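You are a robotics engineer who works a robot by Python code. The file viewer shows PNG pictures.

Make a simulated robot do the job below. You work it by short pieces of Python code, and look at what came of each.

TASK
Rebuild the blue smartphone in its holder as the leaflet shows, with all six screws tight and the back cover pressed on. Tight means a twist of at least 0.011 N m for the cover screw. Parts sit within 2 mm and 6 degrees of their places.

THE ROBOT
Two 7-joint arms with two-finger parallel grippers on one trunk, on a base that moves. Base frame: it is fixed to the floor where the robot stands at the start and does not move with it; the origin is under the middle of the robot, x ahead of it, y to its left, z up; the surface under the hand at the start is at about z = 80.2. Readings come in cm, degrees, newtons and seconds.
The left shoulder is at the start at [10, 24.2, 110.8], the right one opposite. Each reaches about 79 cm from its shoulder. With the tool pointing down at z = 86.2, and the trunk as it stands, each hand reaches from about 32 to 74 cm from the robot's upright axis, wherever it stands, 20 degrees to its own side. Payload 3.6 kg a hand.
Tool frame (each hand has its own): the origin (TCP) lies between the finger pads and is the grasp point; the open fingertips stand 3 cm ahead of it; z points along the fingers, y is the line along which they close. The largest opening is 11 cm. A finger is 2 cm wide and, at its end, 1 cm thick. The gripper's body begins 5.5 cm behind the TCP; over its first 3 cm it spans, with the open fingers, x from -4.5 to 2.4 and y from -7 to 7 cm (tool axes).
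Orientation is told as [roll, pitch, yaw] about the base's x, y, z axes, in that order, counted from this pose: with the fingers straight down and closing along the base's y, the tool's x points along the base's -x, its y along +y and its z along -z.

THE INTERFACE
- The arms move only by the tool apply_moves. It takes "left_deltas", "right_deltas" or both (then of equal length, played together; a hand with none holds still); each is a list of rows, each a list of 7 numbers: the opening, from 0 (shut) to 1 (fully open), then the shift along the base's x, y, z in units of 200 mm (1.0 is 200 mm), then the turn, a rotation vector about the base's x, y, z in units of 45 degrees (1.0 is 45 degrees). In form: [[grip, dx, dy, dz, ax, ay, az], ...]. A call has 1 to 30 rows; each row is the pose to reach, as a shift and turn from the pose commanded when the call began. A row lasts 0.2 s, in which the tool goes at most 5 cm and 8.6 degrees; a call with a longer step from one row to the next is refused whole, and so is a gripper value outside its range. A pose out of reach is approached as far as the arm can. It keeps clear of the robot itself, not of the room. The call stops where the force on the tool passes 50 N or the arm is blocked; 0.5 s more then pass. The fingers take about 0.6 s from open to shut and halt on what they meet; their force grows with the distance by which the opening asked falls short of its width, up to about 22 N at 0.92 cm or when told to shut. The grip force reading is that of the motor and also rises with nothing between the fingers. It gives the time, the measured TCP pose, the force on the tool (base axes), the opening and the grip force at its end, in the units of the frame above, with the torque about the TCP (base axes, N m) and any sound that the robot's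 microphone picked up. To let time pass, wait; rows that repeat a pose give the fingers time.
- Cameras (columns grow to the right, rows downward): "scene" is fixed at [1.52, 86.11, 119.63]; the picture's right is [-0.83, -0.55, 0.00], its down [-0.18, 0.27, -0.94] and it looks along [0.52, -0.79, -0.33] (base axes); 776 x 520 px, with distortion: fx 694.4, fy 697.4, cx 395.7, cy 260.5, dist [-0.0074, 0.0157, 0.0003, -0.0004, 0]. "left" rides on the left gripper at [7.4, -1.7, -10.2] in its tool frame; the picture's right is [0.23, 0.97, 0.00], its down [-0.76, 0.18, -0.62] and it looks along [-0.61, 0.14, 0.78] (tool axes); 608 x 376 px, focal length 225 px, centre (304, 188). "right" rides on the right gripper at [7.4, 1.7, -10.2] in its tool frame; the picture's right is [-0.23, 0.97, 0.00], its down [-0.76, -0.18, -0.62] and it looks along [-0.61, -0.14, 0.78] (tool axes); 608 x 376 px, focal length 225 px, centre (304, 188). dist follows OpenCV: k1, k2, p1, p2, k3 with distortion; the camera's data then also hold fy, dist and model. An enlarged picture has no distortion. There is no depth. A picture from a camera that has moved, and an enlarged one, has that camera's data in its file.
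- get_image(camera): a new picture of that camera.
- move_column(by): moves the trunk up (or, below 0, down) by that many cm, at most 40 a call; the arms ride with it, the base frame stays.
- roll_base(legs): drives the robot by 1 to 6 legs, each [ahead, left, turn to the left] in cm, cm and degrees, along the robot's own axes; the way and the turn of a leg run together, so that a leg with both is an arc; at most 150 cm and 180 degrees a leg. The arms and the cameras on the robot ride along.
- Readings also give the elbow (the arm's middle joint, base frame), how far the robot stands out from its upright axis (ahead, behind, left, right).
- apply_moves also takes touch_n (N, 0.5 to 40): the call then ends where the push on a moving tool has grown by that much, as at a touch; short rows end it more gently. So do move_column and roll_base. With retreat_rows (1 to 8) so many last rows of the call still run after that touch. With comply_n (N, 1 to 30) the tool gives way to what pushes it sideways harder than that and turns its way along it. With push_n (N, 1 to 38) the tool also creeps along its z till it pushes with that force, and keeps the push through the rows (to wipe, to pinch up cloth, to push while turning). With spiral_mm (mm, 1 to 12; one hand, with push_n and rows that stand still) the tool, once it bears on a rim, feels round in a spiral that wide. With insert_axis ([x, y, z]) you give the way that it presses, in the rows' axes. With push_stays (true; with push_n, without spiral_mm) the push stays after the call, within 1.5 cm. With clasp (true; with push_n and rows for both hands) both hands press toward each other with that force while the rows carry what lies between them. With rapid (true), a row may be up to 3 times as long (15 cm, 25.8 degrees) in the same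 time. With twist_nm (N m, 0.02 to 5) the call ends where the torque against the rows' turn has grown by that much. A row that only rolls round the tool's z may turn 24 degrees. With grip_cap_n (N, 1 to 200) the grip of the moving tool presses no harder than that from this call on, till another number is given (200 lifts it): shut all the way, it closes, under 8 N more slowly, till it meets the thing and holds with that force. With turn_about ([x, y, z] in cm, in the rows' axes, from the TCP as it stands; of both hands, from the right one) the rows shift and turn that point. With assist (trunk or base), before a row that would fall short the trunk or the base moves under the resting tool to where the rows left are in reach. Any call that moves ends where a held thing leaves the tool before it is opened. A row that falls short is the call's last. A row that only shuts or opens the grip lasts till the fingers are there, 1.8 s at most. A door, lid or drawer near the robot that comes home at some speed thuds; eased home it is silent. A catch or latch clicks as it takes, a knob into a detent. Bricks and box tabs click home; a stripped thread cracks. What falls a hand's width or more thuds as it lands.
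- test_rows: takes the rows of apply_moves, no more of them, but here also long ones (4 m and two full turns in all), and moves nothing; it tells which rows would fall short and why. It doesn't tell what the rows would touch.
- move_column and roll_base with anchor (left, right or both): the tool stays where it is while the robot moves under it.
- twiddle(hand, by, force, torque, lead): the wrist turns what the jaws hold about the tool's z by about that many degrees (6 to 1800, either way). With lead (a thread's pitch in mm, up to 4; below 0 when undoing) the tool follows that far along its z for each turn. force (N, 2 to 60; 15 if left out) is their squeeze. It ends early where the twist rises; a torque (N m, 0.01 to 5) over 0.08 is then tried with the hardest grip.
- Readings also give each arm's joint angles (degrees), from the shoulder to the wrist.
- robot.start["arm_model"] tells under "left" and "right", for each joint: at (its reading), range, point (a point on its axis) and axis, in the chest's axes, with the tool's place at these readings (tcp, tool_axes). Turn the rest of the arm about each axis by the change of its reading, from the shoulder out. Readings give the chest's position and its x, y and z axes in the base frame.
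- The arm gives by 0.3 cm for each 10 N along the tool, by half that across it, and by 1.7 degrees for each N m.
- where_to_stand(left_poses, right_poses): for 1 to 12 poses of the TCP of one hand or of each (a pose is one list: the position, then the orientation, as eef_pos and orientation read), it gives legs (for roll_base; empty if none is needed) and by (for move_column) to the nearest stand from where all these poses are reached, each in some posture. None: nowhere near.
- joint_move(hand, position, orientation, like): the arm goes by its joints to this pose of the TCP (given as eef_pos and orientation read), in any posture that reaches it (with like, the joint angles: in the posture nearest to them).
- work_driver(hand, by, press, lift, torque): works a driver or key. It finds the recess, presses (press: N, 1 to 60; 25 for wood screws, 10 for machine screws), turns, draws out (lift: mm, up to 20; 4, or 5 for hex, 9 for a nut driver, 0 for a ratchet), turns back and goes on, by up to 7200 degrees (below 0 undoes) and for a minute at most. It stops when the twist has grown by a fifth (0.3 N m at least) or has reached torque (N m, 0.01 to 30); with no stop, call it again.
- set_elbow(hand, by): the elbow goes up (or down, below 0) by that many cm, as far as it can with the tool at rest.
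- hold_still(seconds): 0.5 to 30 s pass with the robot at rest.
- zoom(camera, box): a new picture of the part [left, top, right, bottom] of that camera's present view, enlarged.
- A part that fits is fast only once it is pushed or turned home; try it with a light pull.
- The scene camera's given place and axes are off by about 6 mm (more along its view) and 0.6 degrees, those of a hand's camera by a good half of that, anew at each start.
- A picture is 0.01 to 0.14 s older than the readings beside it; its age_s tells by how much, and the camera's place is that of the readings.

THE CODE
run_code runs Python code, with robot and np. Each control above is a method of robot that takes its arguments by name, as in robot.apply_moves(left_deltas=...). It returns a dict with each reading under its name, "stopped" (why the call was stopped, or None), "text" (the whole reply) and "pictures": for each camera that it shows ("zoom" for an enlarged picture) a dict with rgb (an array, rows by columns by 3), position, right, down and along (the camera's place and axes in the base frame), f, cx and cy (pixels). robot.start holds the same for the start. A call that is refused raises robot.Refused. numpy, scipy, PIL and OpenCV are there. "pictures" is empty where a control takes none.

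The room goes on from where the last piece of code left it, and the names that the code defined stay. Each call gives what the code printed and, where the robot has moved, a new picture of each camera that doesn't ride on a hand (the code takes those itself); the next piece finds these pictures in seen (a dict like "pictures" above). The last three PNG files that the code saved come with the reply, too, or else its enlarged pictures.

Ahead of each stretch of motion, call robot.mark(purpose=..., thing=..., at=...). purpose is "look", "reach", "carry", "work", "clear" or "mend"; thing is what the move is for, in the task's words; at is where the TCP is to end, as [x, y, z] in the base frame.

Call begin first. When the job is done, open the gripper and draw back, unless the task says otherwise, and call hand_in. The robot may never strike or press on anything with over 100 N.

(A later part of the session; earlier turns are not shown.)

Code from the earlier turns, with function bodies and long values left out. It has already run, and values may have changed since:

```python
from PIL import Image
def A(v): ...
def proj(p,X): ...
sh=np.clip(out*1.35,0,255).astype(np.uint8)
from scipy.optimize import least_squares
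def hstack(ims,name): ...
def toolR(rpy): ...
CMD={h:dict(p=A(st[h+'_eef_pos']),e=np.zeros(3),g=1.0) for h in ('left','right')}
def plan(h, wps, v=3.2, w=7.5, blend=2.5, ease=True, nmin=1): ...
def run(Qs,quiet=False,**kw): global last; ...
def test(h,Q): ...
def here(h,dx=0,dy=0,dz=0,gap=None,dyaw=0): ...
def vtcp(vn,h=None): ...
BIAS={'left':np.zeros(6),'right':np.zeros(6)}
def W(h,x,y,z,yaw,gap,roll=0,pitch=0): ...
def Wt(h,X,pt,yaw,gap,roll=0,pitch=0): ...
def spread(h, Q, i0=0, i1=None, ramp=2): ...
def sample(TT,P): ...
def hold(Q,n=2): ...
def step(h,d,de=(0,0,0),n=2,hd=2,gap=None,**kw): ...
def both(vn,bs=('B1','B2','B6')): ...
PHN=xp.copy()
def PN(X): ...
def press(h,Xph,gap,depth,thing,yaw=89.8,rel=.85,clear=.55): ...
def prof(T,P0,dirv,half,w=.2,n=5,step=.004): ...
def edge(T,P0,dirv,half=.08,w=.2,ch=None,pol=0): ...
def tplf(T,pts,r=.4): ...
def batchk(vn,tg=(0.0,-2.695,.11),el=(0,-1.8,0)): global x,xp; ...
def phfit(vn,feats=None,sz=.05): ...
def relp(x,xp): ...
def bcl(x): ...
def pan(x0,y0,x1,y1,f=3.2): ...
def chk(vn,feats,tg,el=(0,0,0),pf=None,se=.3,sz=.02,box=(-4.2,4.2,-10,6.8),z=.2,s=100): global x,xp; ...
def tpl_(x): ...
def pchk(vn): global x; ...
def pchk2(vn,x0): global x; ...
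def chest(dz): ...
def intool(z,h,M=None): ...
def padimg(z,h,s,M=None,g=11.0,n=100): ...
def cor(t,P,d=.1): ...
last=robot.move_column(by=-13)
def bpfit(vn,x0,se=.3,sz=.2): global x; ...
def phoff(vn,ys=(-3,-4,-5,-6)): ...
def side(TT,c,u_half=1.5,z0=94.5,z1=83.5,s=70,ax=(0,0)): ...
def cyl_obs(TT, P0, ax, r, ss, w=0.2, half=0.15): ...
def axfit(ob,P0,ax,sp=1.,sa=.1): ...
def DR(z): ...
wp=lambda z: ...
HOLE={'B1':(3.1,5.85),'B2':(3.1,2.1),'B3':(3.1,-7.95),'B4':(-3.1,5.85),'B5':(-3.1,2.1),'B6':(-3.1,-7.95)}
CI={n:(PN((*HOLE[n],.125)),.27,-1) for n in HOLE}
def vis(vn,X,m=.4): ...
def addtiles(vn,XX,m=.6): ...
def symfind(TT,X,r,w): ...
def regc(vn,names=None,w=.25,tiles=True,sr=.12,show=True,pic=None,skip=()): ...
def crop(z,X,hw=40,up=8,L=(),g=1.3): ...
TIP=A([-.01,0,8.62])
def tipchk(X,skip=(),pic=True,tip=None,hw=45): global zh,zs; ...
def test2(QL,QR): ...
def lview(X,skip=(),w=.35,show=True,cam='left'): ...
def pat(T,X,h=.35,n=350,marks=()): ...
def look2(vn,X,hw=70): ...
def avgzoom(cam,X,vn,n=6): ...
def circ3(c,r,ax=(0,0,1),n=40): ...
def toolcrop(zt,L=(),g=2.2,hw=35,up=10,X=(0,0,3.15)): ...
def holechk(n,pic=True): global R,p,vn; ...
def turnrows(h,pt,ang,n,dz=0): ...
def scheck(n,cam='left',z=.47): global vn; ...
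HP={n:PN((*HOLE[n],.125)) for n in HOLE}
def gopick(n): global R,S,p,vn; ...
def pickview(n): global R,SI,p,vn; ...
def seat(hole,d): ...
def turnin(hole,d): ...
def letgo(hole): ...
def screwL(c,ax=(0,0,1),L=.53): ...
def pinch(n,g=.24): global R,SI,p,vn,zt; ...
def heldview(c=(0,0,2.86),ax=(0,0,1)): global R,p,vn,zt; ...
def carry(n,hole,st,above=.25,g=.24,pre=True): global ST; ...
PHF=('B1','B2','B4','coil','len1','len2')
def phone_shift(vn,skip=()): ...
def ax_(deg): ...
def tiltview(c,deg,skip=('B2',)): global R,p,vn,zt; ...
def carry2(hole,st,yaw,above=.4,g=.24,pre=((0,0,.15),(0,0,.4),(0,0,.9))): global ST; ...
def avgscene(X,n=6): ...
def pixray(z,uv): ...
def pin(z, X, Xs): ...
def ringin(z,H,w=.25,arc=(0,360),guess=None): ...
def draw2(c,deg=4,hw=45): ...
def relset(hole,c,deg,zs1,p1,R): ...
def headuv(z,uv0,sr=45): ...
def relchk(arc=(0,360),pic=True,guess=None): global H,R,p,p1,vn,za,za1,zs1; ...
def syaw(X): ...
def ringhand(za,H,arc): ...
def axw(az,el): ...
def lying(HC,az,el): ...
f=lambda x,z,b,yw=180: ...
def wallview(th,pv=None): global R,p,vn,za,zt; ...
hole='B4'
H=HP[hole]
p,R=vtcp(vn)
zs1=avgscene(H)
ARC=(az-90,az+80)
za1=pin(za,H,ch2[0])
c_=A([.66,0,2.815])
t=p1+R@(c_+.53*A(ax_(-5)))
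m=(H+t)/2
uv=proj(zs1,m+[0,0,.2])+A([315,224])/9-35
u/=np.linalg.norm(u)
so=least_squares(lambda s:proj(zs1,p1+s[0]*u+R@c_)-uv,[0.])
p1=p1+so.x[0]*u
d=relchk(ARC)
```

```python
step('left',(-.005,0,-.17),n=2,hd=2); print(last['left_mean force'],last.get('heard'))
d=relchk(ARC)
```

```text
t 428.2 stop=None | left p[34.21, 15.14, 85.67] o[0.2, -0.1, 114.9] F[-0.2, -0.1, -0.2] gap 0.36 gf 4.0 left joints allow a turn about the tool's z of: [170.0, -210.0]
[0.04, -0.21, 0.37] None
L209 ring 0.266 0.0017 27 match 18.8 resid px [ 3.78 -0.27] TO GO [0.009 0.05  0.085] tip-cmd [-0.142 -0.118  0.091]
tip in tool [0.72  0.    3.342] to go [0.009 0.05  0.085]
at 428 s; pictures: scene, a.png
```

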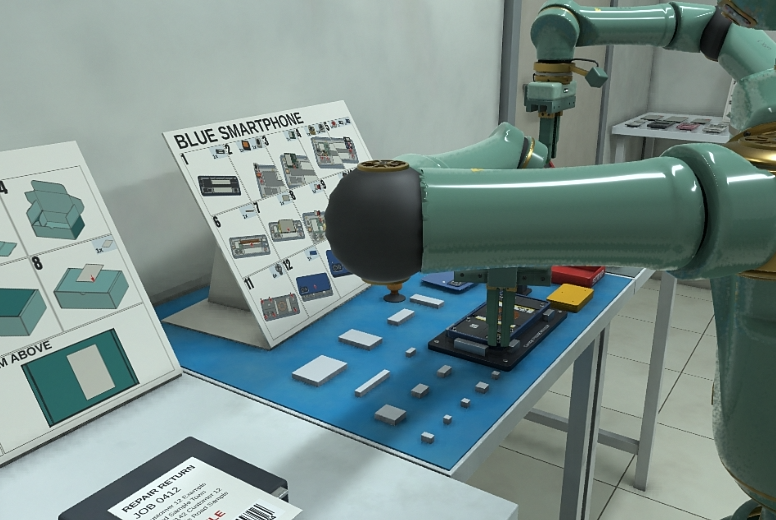

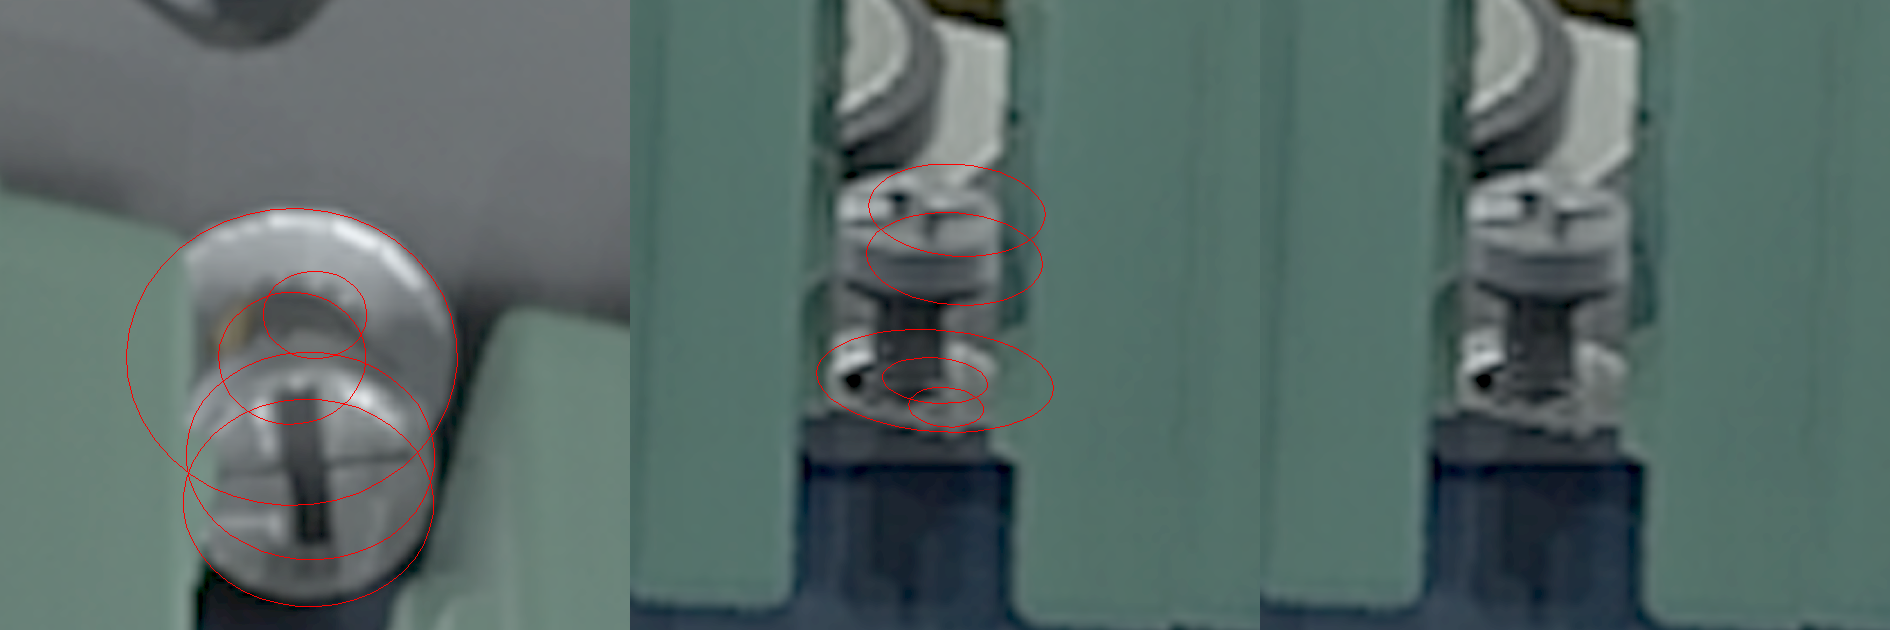

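```python
ST=A([.69,0,3.34]); h='left'; robot.mark(purpose='work',thing='screw',at=CMD[h]['p'].tolist())
Q=hold(turnrows(h,ST,-130,10,dz=0),1); t=test(h,Q); print(t)
assert 'every row' in t
run({h:Q},rapid=True); print(last['left_ft_torque'],last.get('heard'),last.get('left_mean force'))
vn=lview(H,skip=PHF); p,R=vtcp(vn); za=avgzoom('left',p+R@A([.6,0,3.3]),vn,4)
hstack([crop(za,p+R@A([.68,0,3.2]),hw=45,up=7,g=2),crop(avgscene(H,3),H,hw=105,up=3,g=1.8)],'a.png')
```

```text
every row is in reach
t 430.6 stop=None | left p[35.2, 14.32, 85.71] o[0.2, 0.1, -15.6] F[2.1, -0.1, 3.3] gap 0.36 gf 3.3 left joints allow a turn about the tool's z of: [40.0, -340.0]
[-0.02, -0.04, -0.02] None None
L210 {'HS1': 0.06, 'HS2': 0.13, 'HS4': 0.1, 'H1': 0.12} tcp [35.108 14.33  85.694] [ -0.04  -0.03 -15.26] minus cmd [-0.059 -0.036 -0.003]
at 431 s; pictures: scene, a.png
```

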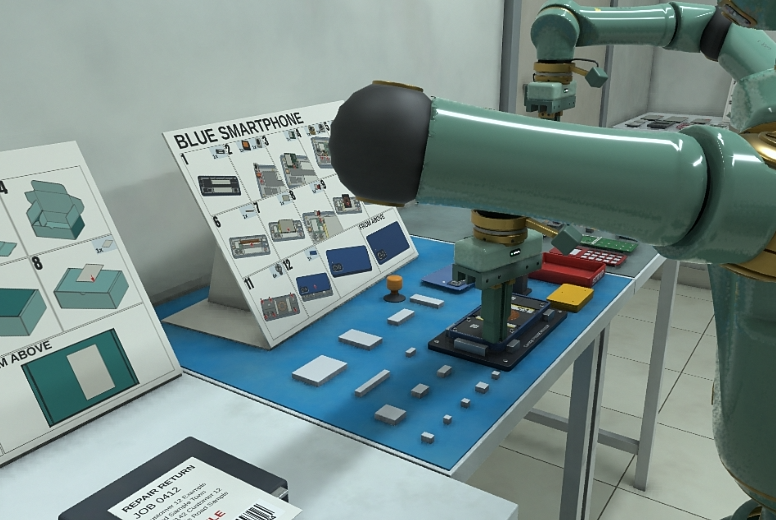

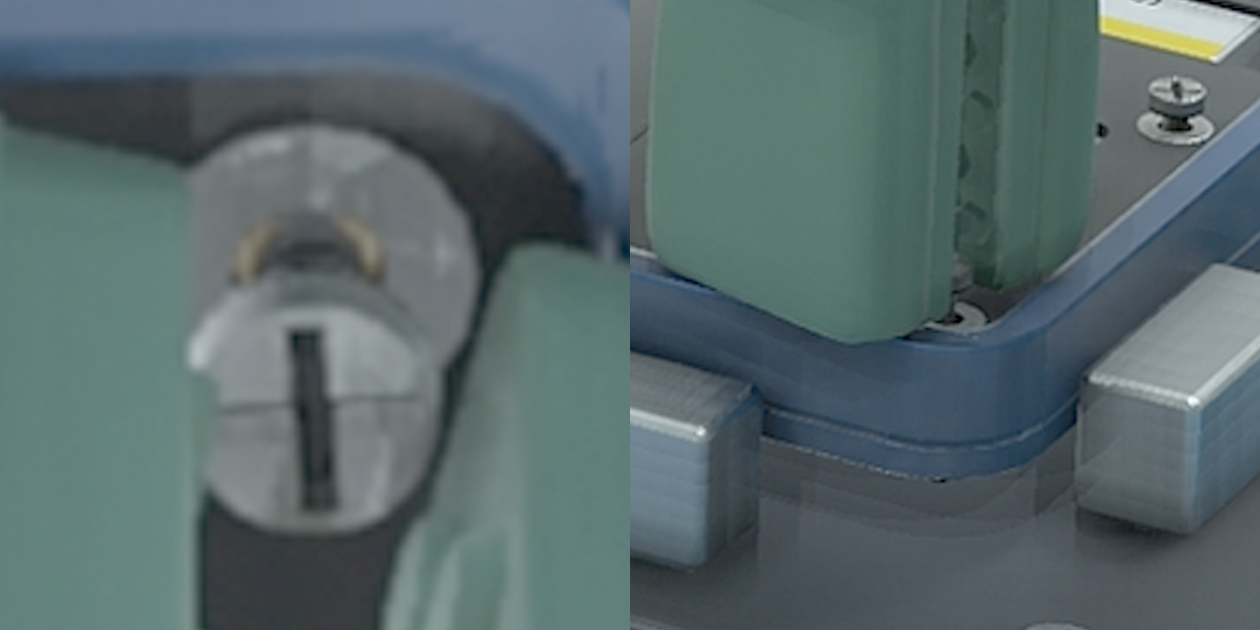

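```python
h='left'; robot.mark(purpose='clear',thing='screw',at=(CMD[h]['p']+[0,0,1.2]).tolist())
run({h:A([here(h,0,0,.04,gap=1.15),here(h,0,0,.3,gap=1.15),here(h,0,0,.8,gap=1.15),here(h,0,0,1.3,gap=1.15)])}); print(last.get('heard'))
CI.pop('B4'); vn=lview(H,skip=PHF); out=phone_shift(vn)
ims=[]
for n in ['B1','B2','B3','B4','B5','B6']:
    Hn=HP[n]; z=avgscene(Hn,4); ims.append(crop(z,Hn+[0,0,.15],hw=21,up=7,g=1.6,L=[circ3(Hn,.27),circ3(PN((*HOLE[n],.44)),.2)]))
hstack(ims,'a.png')
```

```text
t 432.0 stop=None | left p[34.97, 14.33, 86.82] o[0.2, 0.1, -15.5] F[-0.5, 0.2, -0.1] gap 1.16 gf 0.1 left joints allow a turn about the tool's z of: [40.0, -340.0]
None
L211 {'HS2': 0.01, 'HS4': 0.07, 'H1': 0.02, 'H4': 0.03, 'H2': 0.03} tcp [34.909 14.307 86.969] [-5.000e-02 -1.000e-02 -1.565e+01] minus cmd [-0.258 -0.059 -0.028]
L211 {'HS2': 0.02, 'HS3': 0.18, 'HS4': 0.06, 'H1': 0.05, 'H4': 0.03, 'H2': 0.06} tcp [34.918 14.307 86.958] [ -0.09   0.06 -15.66] minus cmd [-0.249 -0.059 -0.039]
len1 [-0.17   0.024] 0.196 0.0076 45
len2 [-0.039  0.044] 0.151 0.0026 53
at 432 s; pictures: scene, a.png
```

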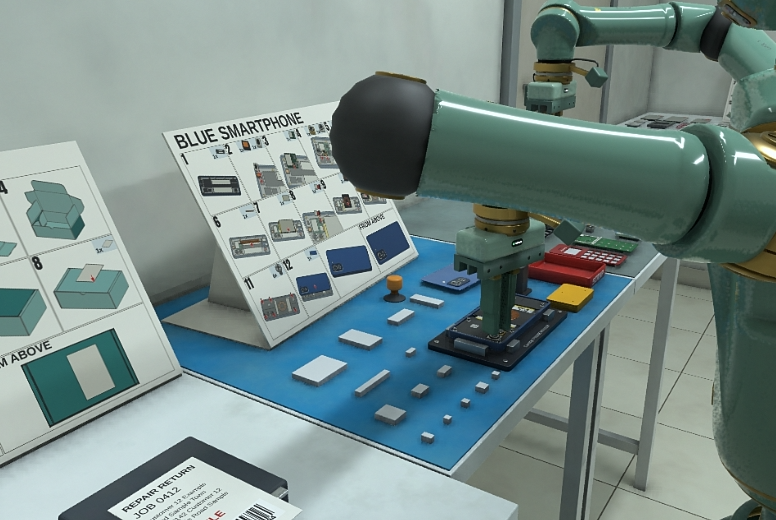

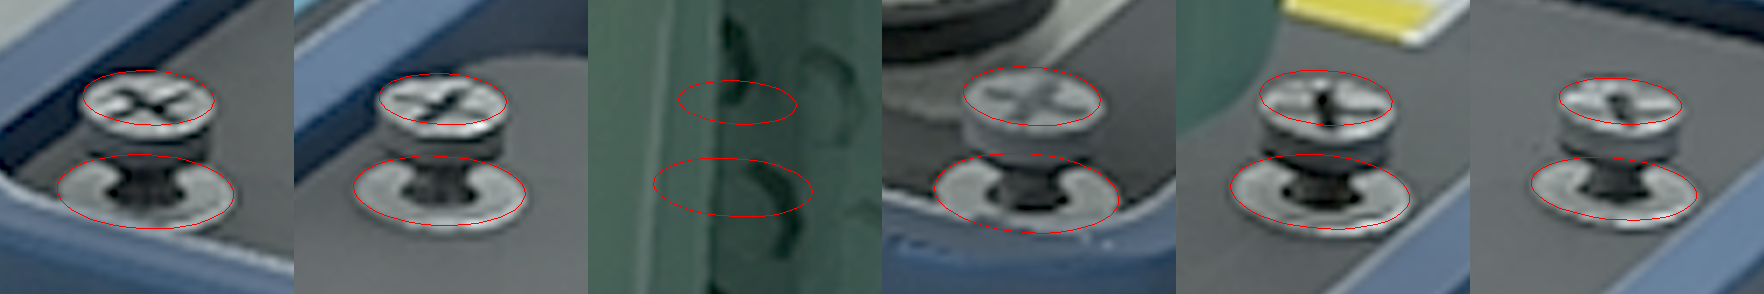

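```python
z=robot.zoom(camera='scene',box=[250,265,345,329])['pictures']['zoom']; Image.fromarray(z['rgb']).save('b.png')
print(type(sh), getattr(sh,'shape',None), getattr(sh,'size',None))
im=sh if isinstance(sh,Image.Image) else Image.fromarray(np.asarray(sh).astype(np.uint8))
w,h_=im.size; im.crop((0,int(h_*.62),w,h_)).resize((1800,int(1800/w*h_*.38))).save('a.png')
```

```text
<class 'numpy.ndarray'> (1700, 2400, 3) 12240000
at 432 s; pictures: b.png, a.png
```

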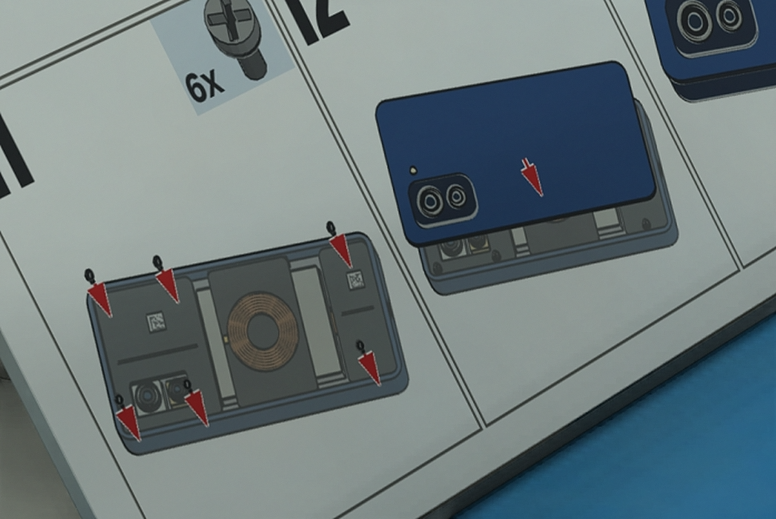

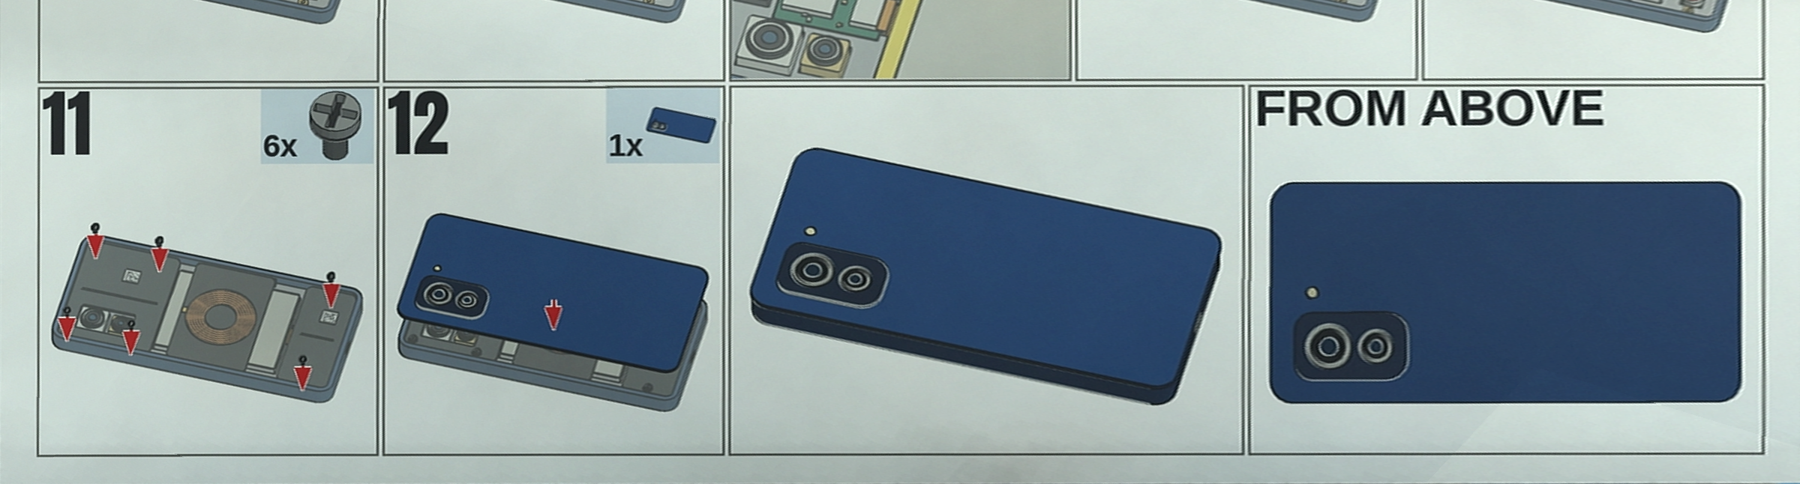

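```python
print(TIP,BIAS['right'])
BIAS['right'][:3]=[.2,0,.03]
HD=lambda n,z=.44:PN((*HOLE[n],z))
n='B3'; X=HD(n); robot.mark(purpose='reach',thing='screw',at=[X[0],X[1],X[2]+9.1])
fr=lambda dz:Wt('right',X+[0,0,dz],TIP,0,0)
QL=plan('left',[W('left',35.2,16,91,-15,1.15),W('left',37,37,102,-10,1.15)],blend=3)
QR=plan('right',[np.r_[fr(3.5)[:2]+[.5,-3],fr(3.5)[2:]],fr(.55)],blend=3); QR=hold(QR,2)
print(len(QL),len(QR)); t=test2(QL,QR); print(t)
if 'every row' in t and 'short' not in t:
    run({'left':QL,'right':QR})
    d=tipchk(X,skip=PHF)
```

```text
[-0.01  0.    8.62] [ 0.17 -0.02  0.03  0.   -0.15  0.05]
12 15
left hand would fall short: row 9, 10, 11, 12, 13, 14, 15 (row 9: joint 1, 7 at its end (1 is at the shoulder); short by 2.6 cm and 0.0 degrees; another posture of the arm reaches the last pose; with assist the robot looks for a place from which the rows are in reach)
at 432 s; pictures: scene
```

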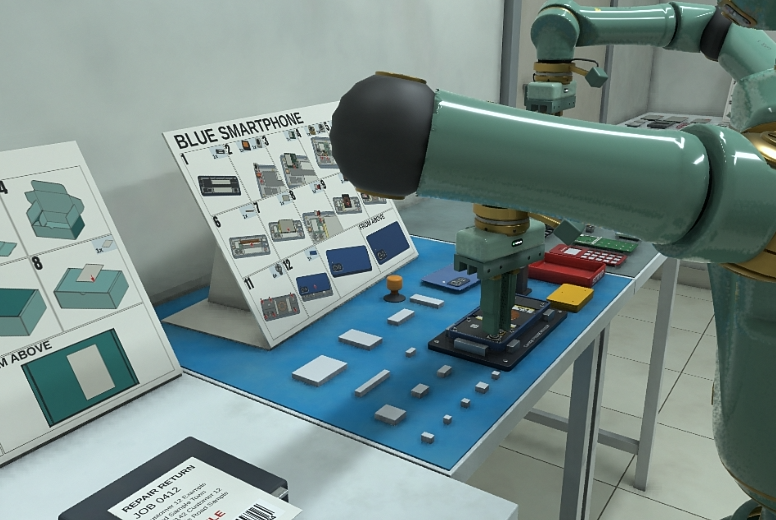

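```python
for tgt in [(37,37,102,70),(40,37,100,80),(42,36,100,80),(42,34,98,80)]:
    QL=plan('left',[W('left',35.2,16,91,0,1.15),W('left',*tgt,1.15)],blend=3); QL=spread('left',QL,0,len(QL))
    t=test2(QL,QR); print(tgt,len(QL),t[:200])
    if 'every row' in t and 'short' not in t: break
```

```text
(37, 37, 102, 70) 14 every row is in reach
at 432 s; pictures: scene
```

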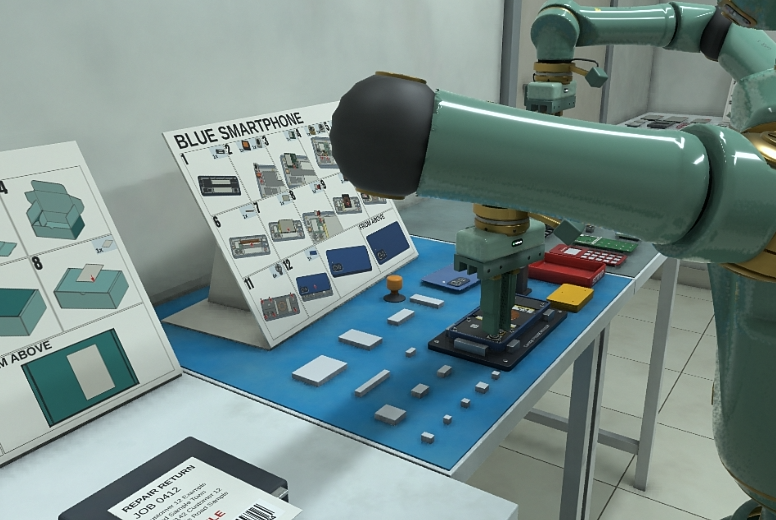

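```python
run({'left':QL,'right':QR})
d=tipchk(X,skip=PHF)
```

```text
t 435.2 stop=None | left p[37.04, 37.13, 101.91] o[-0.1, 0.4, 69.9] F[-0.2, -0.8, 0.1] gap 1.16 gf 0.1 | right p[40.76, 0.48, 91.78] o[0.1, -0.3, -0.1] F[0.0, 0.6, -0.4] gap 1.3 gf 22.4 left joints allow a turn about the tool's z of: [60.0, -310.0] right joints allow a turn about the tool's z of: [320.0, -50.0]
R26 {'HS1': 0.02, 'HS3': 0.04, 'H1': 0.04, 'H4': 0.04, 'H2': 0.01, 'H3': 0.01, 'H6': 0.03} tcp [40.543  0.423 91.867] [ 0.17 -0.21 -0.12] minus cmd [-0.187 -0.207 -0.179]
R26 tip [40.585  0.448 83.247] to go [-0.046  0.182 -0.401] tip-cmd [-0.177 -0.182 -0.179]
at 435 s; pictures: scene, a.png
```

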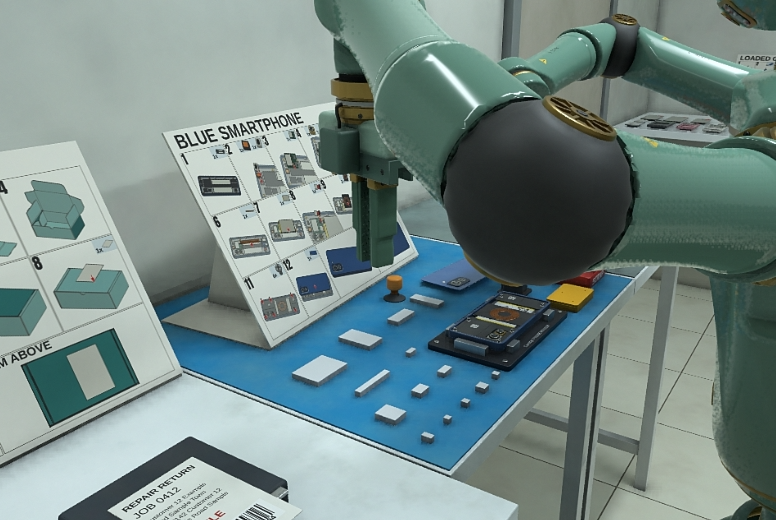

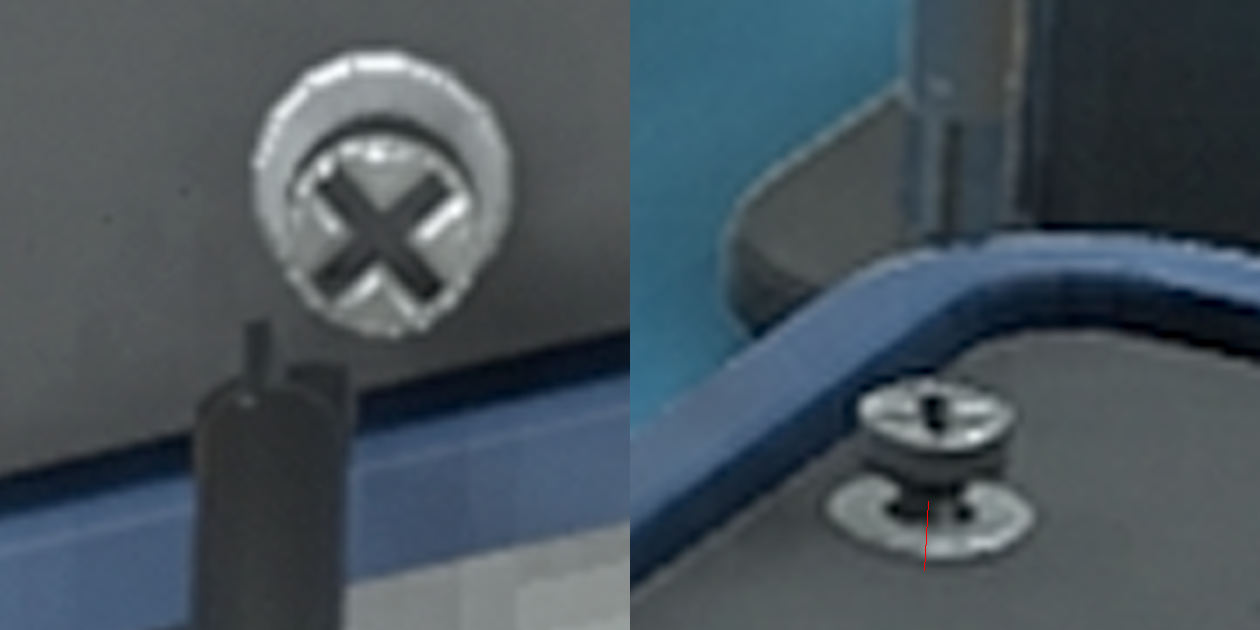

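```python
step('right',(d[0],d[1]*.85,.04),n=1,hd=2)
d=tipchk(X,skip=PHF)
```

```text
t 436.2 stop=None | right p[40.55, 0.57, 91.98] o[0.1, -0.3, -0.1] F[1.1, 0.0, -1.3] gap 1.3 gf 21.7 right joints allow a turn about the tool's z of: [320.0, -50.0]
R27 nothing found
R27 tip [40.912  0.801 83.349] to go [-0.373 -0.171 -0.503] tip-cmd [ 0.196  0.016 -0.117]
at 436 s; pictures: scene, a.png
```

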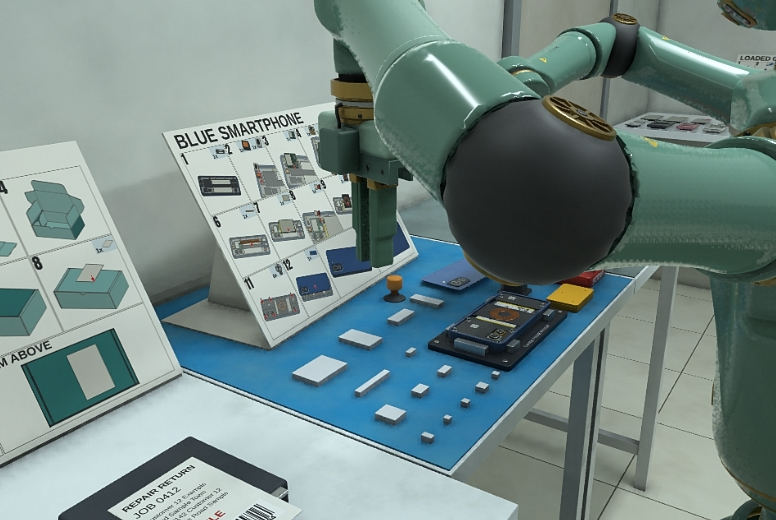

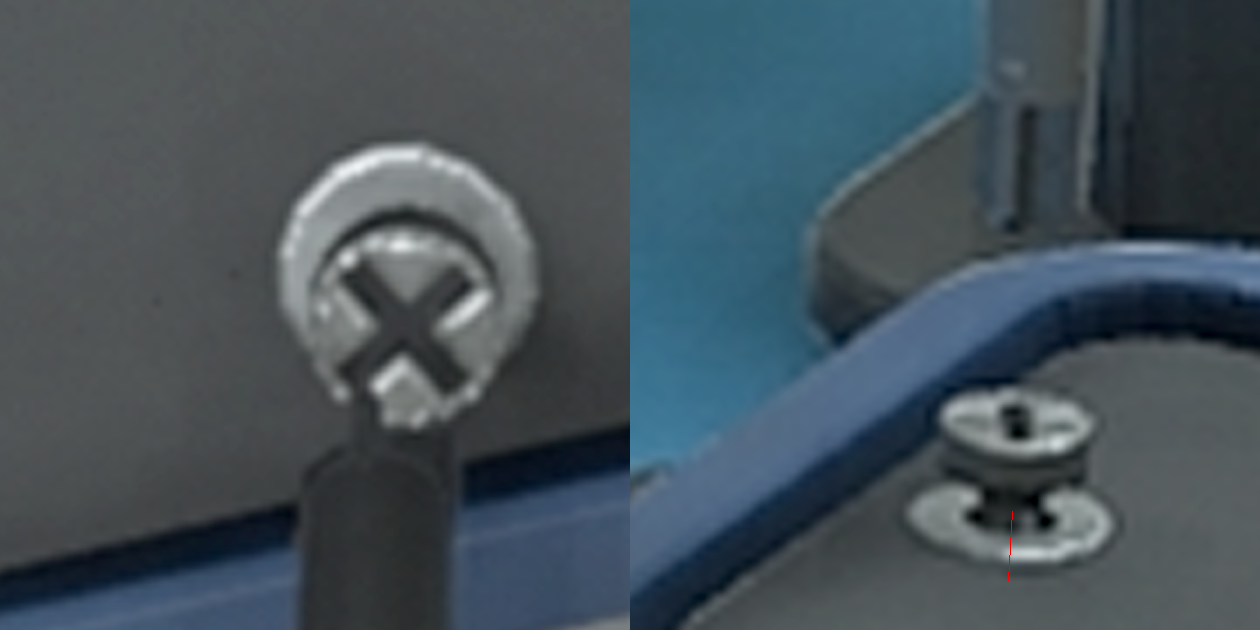

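```python
robot.mark(purpose='work',thing='screw',at=[X[0],X[1],X[2]+8.4])
r=robot.work_driver(hand='right',by=2520,press=10,lift=4,torque=0.016); last=r; print(r['text'])
Hn=HP[n]; z=avgscene(Hn,4); hstack([crop(z,Hn+[0,0,.3],hw=35,up=9,g=1.6,L=[circ3(Hn,.27),circ3(HD(n,.255),.2)]),crop(z,Hn+[0,0,.3],hw=35,up=9,g=1.6)],'a.png')
```

```text
time_s: 499.5
left_eef_pos: [37.03, 37.16, 101.91]
left_orientation: [0.0, 0.5, 70.3]
left_force: [-0.5, 0.6, -0.2]
left_ft_torque: [-0.01, -0.01, 0.0]
left_finger_gap: 1.16
left_grip_force: 0.0
left_joint angles: [146.8, 76.4, -105.3, 117.5, -120.8, 135.8, -117.7]
left_elbow: [14.94, 53.64, 111.7]
right_eef_pos: [40.66, 0.62, 91.63]
right_orientation: [-0.2, 0.0, 72.8]
right_force: [-0.6, -0.5, -0.5]
right_ft_torque: [0.02, 0.0, 0.02]
right_finger_gap: 1.3
right_grip_force: 22.1
right_joint angles: [109.7, 12.3, -84.7, 102.4, -124.9, 117.1, 158.3]
right_elbow: [37.89, -27.86, 107.96]
trunk travel left (down, up): [-17.6, 58.7]
robot x, y, heading: [-5.04, 0.1, -0.0]
stands out: [51.8, 30.2, 60.7, 33.2]
chest position: [4.97, 0.02, 106.3]
chest axes: [[0.9599, -0.0017, -0.2804], [0.0018, 1.0, -0.0002], [0.2804, -0.0003, 0.9599]]
turned: 151.0
at 500 s; pictures: scene, a.png
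```

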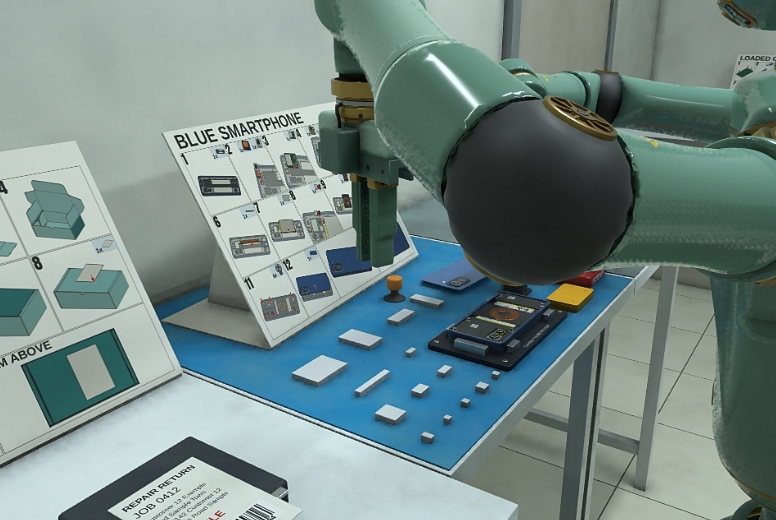

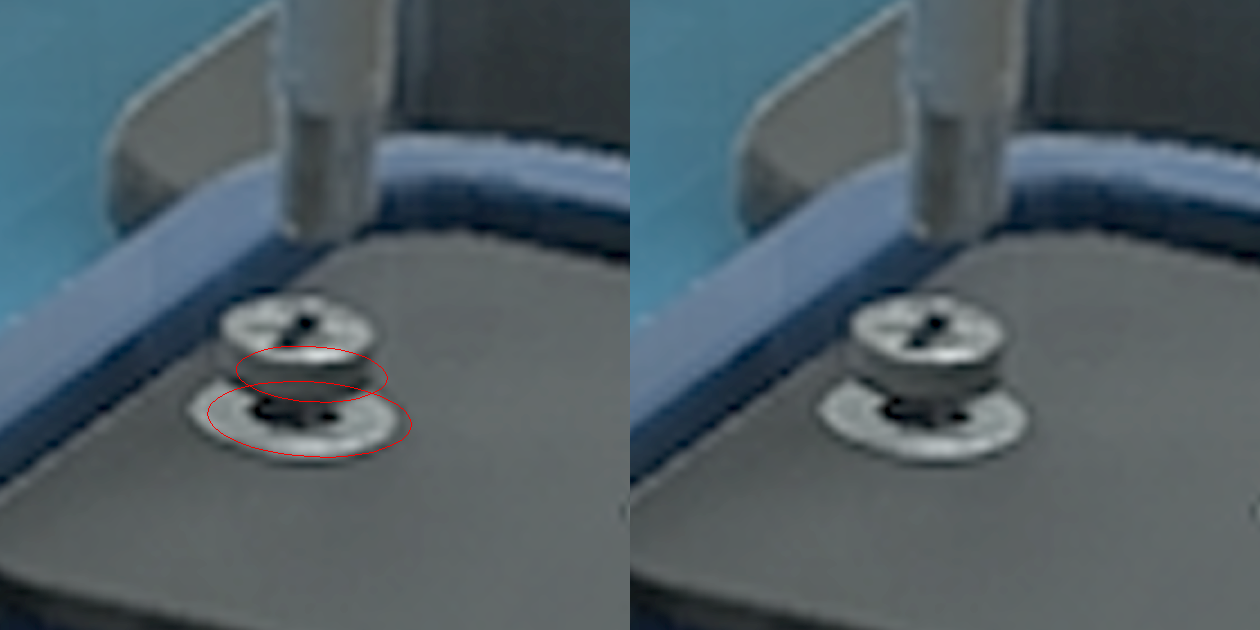

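```python
print([k for k in r if not k.startswith(('left','right'))])
def drv(n,by=2520,press=10,lift=4,torque=.016):
    global last,r
    t0=last['time_s']; r=robot.work_driver(hand='right',by=by,press=press,lift=lift,torque=torque); last=r
    print('dt',round(r['time_s']-t0,1),r['right_eef_pos'],r['right_orientation'],r['right_force'],r['right_finger_gap'],'| stopped:',r['stopped']); print(r['text'][r['text'].find('chest axes'):].split('\n',1)[1])
    CMD['right'].update(p=A(r['right_eef_pos']),e=A(r['right_orientation']))
    Hn=HP[n]; z=avgscene(Hn,4); hstack([crop(z,Hn+[0,0,.3],hw=35,up=9,g=1.6,L=[circ3(Hn,.27),circ3(HD(n,.255),.2)]),crop(z,Hn+[0,0,.3],hw=35,up=9,g=1.6)],'a.png')
drv('B3')
```

```text
['stopped', 'text', 'time_s', 'trunk travel left (down, up)', 'robot x, y, heading', 'stands out', 'chest position', 'chest axes', 'turned', 'pictures']
dt 9.3 [40.69, 0.67, 91.18] [0.9, 0.0, -51.7] [-0.8, 0.0, 1.5] 1.3 | stopped: the twist has grown
turned: 7.0
stopped: the twist has grown
at 509 s; pictures: scene, a.png
```

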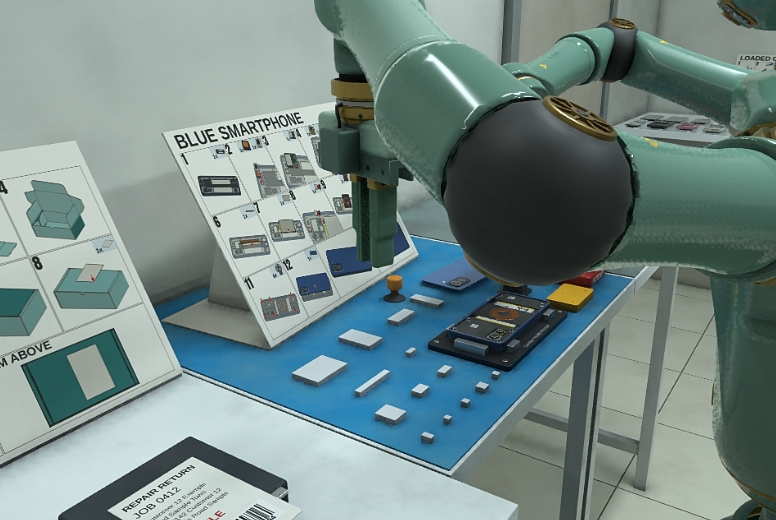

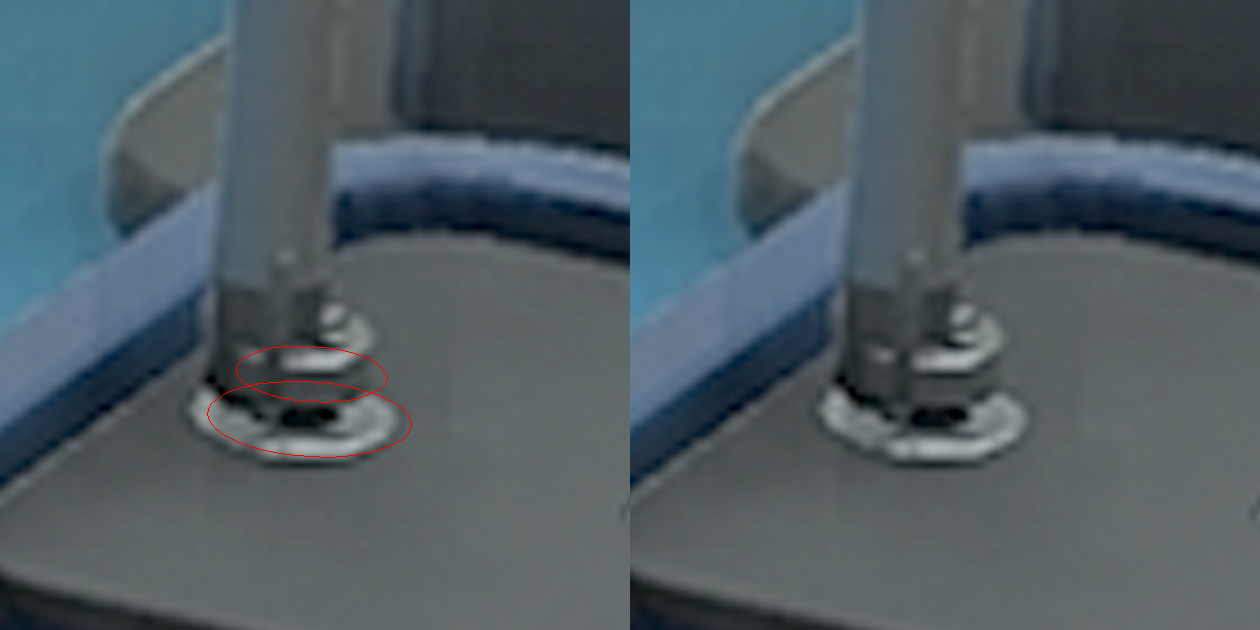

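```python
def rview(X,skip=PHF):
    global vn,p,R
    vn=lview(X,skip=skip,cam='right',w=.55); p,R=vtcp(vn); return p+R@TIP
t=rview(X); print('tip',np.round(t,3),'head',np.round(X,3),np.round(t-X,3))
za=avgzoom('right',X,vn,5); zs=avgscene(X)
hstack([crop(za,X,hw=35,up=9,g=1.6),crop(za,X,hw=35,up=9,g=1.6,L=[circ3(HP[n],.27),circ3(HD(n,.36),.2),circ3(t,.125)]),crop(zs,X,hw=21,up=15,g=1.8)],'a.png')
```

```text
R28 {'HS3': 0.11, 'HS4': 0.23, 'H1': 0.15, 'H4': 0.08, 'H2': 0.08, 'H3': 0.03, 'H6': 0.04} tcp [40.58   0.678 91.256] [  0.85   0.08 -51.91] minus cmd [-0.11   0.008  0.076]
tip [40.679  0.758 82.637] head [40.539  0.63  82.846] [ 0.14   0.128 -0.209]
at 509 s; pictures: a.png
```

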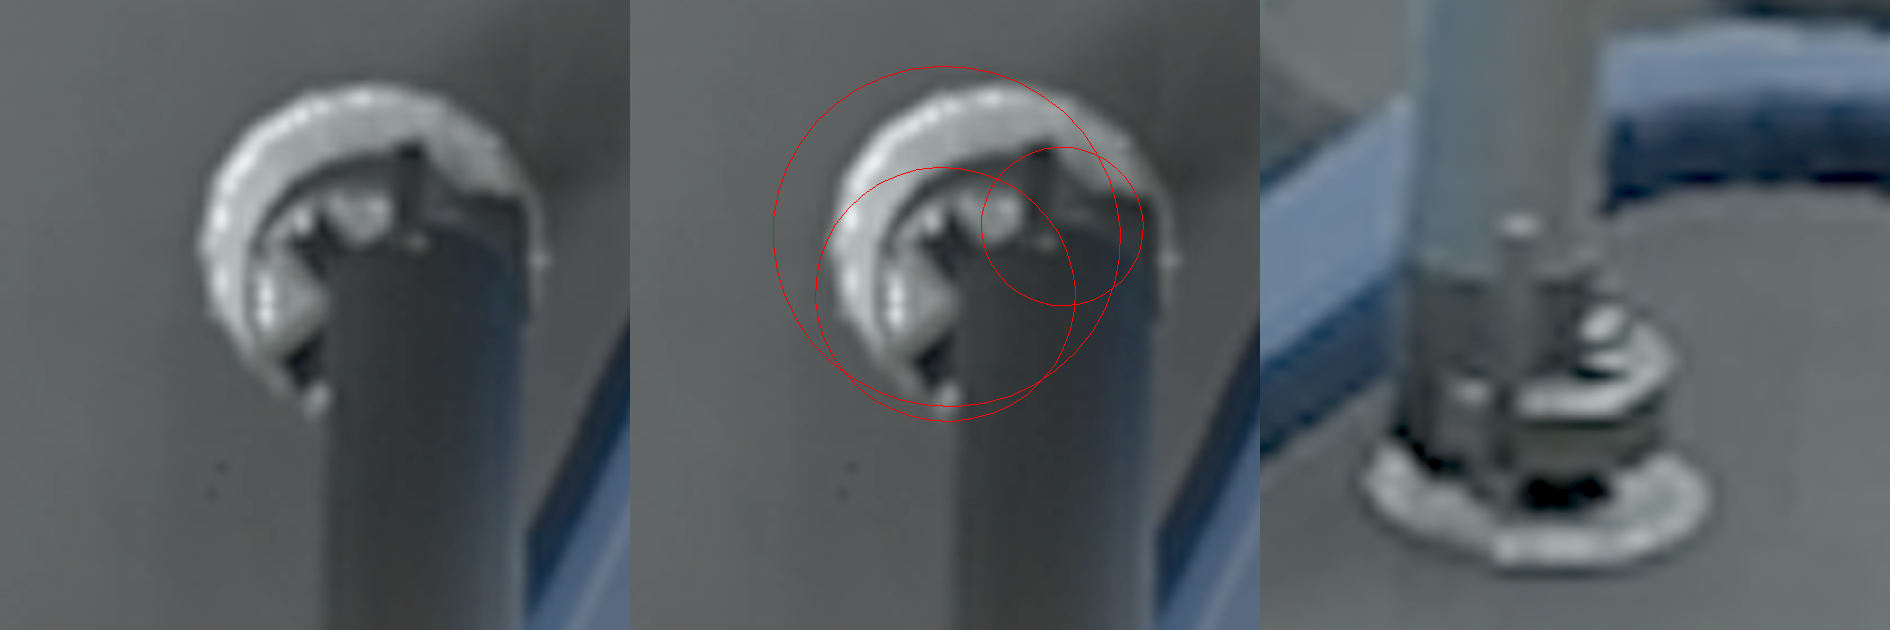

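```python
robot.mark(purpose='mend',thing='screw',at=[40.57,.7,91.7])
step('right',(0,0,.42),n=2,hd=2); print(last['right_mean force'])
t=rview(X); print('tip',np.round(t,3),np.round(t-X,3))
za=avgzoom('right',X,vn,5); zs=avgscene(X)
hstack([crop(za,X,hw=35,up=9,g=1.6),crop(za,X,hw=35,up=9,g=1.6,L=[circ3(HP[n],.27),circ3(HD(n,.36),.2),circ3(t,.125)]),crop(zs,X,hw=21,up=15,g=1.8)],'a.png')
```

```text
t 509.6 stop=None | right p[40.67, 0.71, 91.43] o[0.9, 0.0, -51.6] F[0.4, 0.0, -1.0] gap 1.3 gf 22.8 right joints allow a turn about the tool's z of: [270.0, -100.0]
[0.3, -0.01, 0.16]
R29 {'HS4': 0.22, 'H1': 0.09, 'H4': 0.1, 'H2': 0.05, 'H3': 0.06, 'H6': 0.01} tcp [40.58   0.642 91.56 ] [ 8.500e-01 -1.000e-02 -5.181e+01] minus cmd [-0.11  -0.028 -0.04 ]
tip [40.687  0.712 82.941] [0.148 0.082 0.095]
at 510 s; pictures: scene, a.png
```

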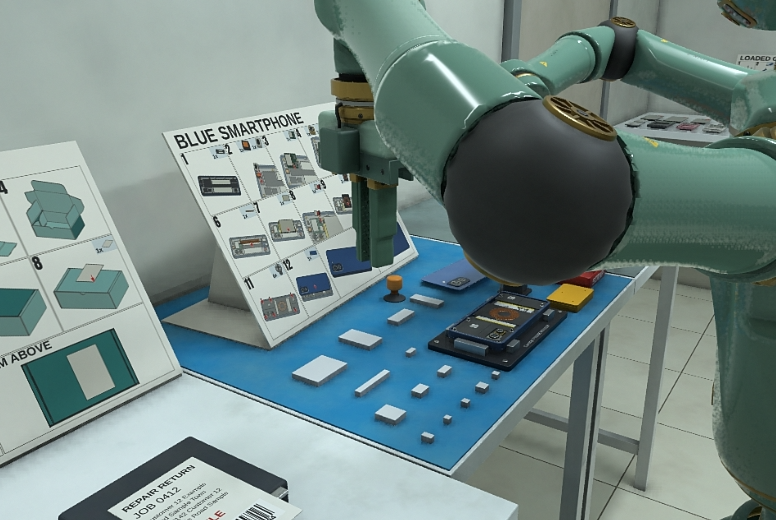

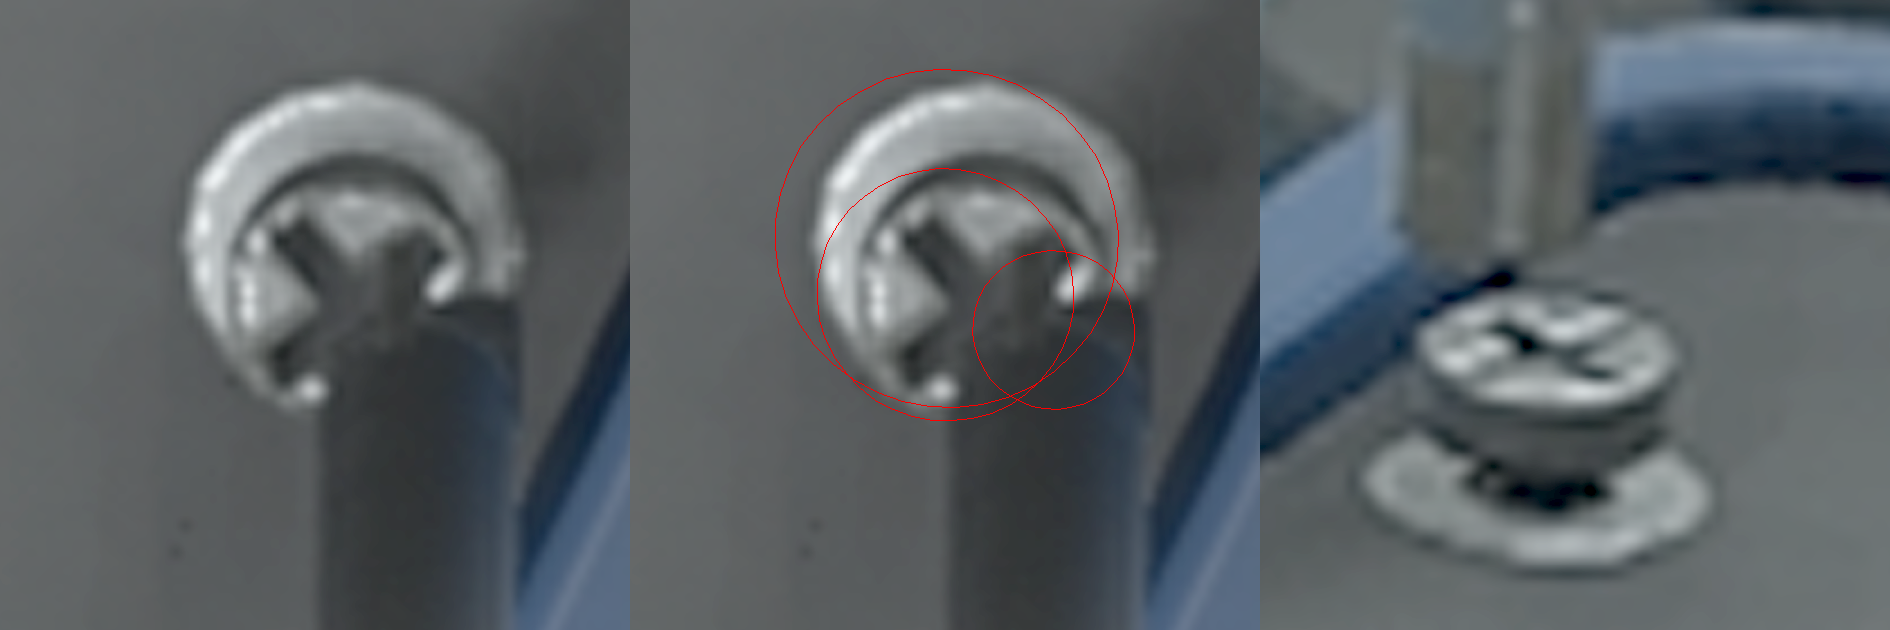

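```python
def headfit(za,Hc,zs_=(.25,.46),half=None):
    # height of the head's top and heading of its cross, the axis being the ring's centre
    cam=A(za['position']); az=np.degrees(np.arctan2(*(cam-Hc)[1::-1])); best=[]
    for z in np.arange(zs_[0],zs_[1],.01):
        C=A([Hc[0],Hc[1],PHN[2]+z])
        for a in np.arange(0,90,1.5):
            s=0
            for k in range(4):
                aa=a+90*k; dd=(aa-az+180)%360-180
                if half and abs(dd)>half: continue
                u=A([np.cos(np.radians(aa)),np.sin(np.radians(aa)),0]); v=A([-u[1],u[0],0]); rr=np.arange(.08,.141,.015)[:,None]
                V=sample([za],np.stack([C+rr*u+w*v for w in (-.055,-.015,.015,.055)]))[0].mean((1,2)); s=s+A([np.sqrt(V[0])+np.sqrt(V[3])-np.sqrt(V[1])-np.sqrt(V[2]),1])
            best.append((s[0]/s[1],z,a))
    return max(best)
def dchk(n,pic=True,half=None,zr=(.25,.46),skip=PHF):
    global za,zs,HC_,t,CA,HZ
    t=rview(HP[n],skip); za=avgzoom('right',HP[n],vn,4); az=np.degrees(np.arctan2(R[1,0],R[0,0]))
    c,rr,e,k=ringhand(za,HP[n],(az-80,az+80)); HC_=c; q,HZ,CA=headfit(za,c,zr,half); top=A([c[0],c[1],PHN[2]+HZ])
    tc=CMD['right']['p']+toolR(CMD['right']['e'])@TIP
    print('ring off',np.round(c-HP[n],3)[:2],round(e,4),'head top',round(HZ,3),'cross',CA,'q',round(q,1),'| tool-cross',round((az-CA+45)%90-45,1),'TO GO',np.round(top-t,3),'tip-cmd',np.round(t-tc,3))
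    if pic:
        zs=avgscene(HP[n],3); u=lambda a:A([np.cos(np.radians(a)),np.sin(np.radians(a)),0])
        L=[circ3(c,.27),circ3(top,.2),circ3(t,.125),[top-.16*u(CA),top+.16*u(CA)],[top-.16*u(CA+90),top+.16*u(CA+90)]]; m=top+[0,0,.1]
        hstack([crop(za,m,hw=35,up=9,g=1.6),crop(za,m,hw=35,up=9,g=1.6,L=L),crop(zs,m,hw=21,up=15,g=1.8,L=L[:3])],'a.png')
    return top-t
d=dchk('B3',half=100)
```

```text
R30 {'HS3': 0.09, 'HS4': 0.29, 'H1': 0.09, 'H4': 0.05, 'H2': 0.07, 'H3': 0.05, 'H6': 0.02} tcp [40.584  0.667 91.584] [ 8.300e-01  1.000e-02 -5.177e+01] minus cmd [-0.106 -0.003 -0.016]
ring off [0.063 0.022] 0.0015 head top 0.34 cross 63.0 q 7.8 | tool-cross -24.8 TO GO [-0.085 -0.087 -0.219] tip-cmd [-0.115 -0.008 -0.016]
at 510 s; pictures: a.png
```

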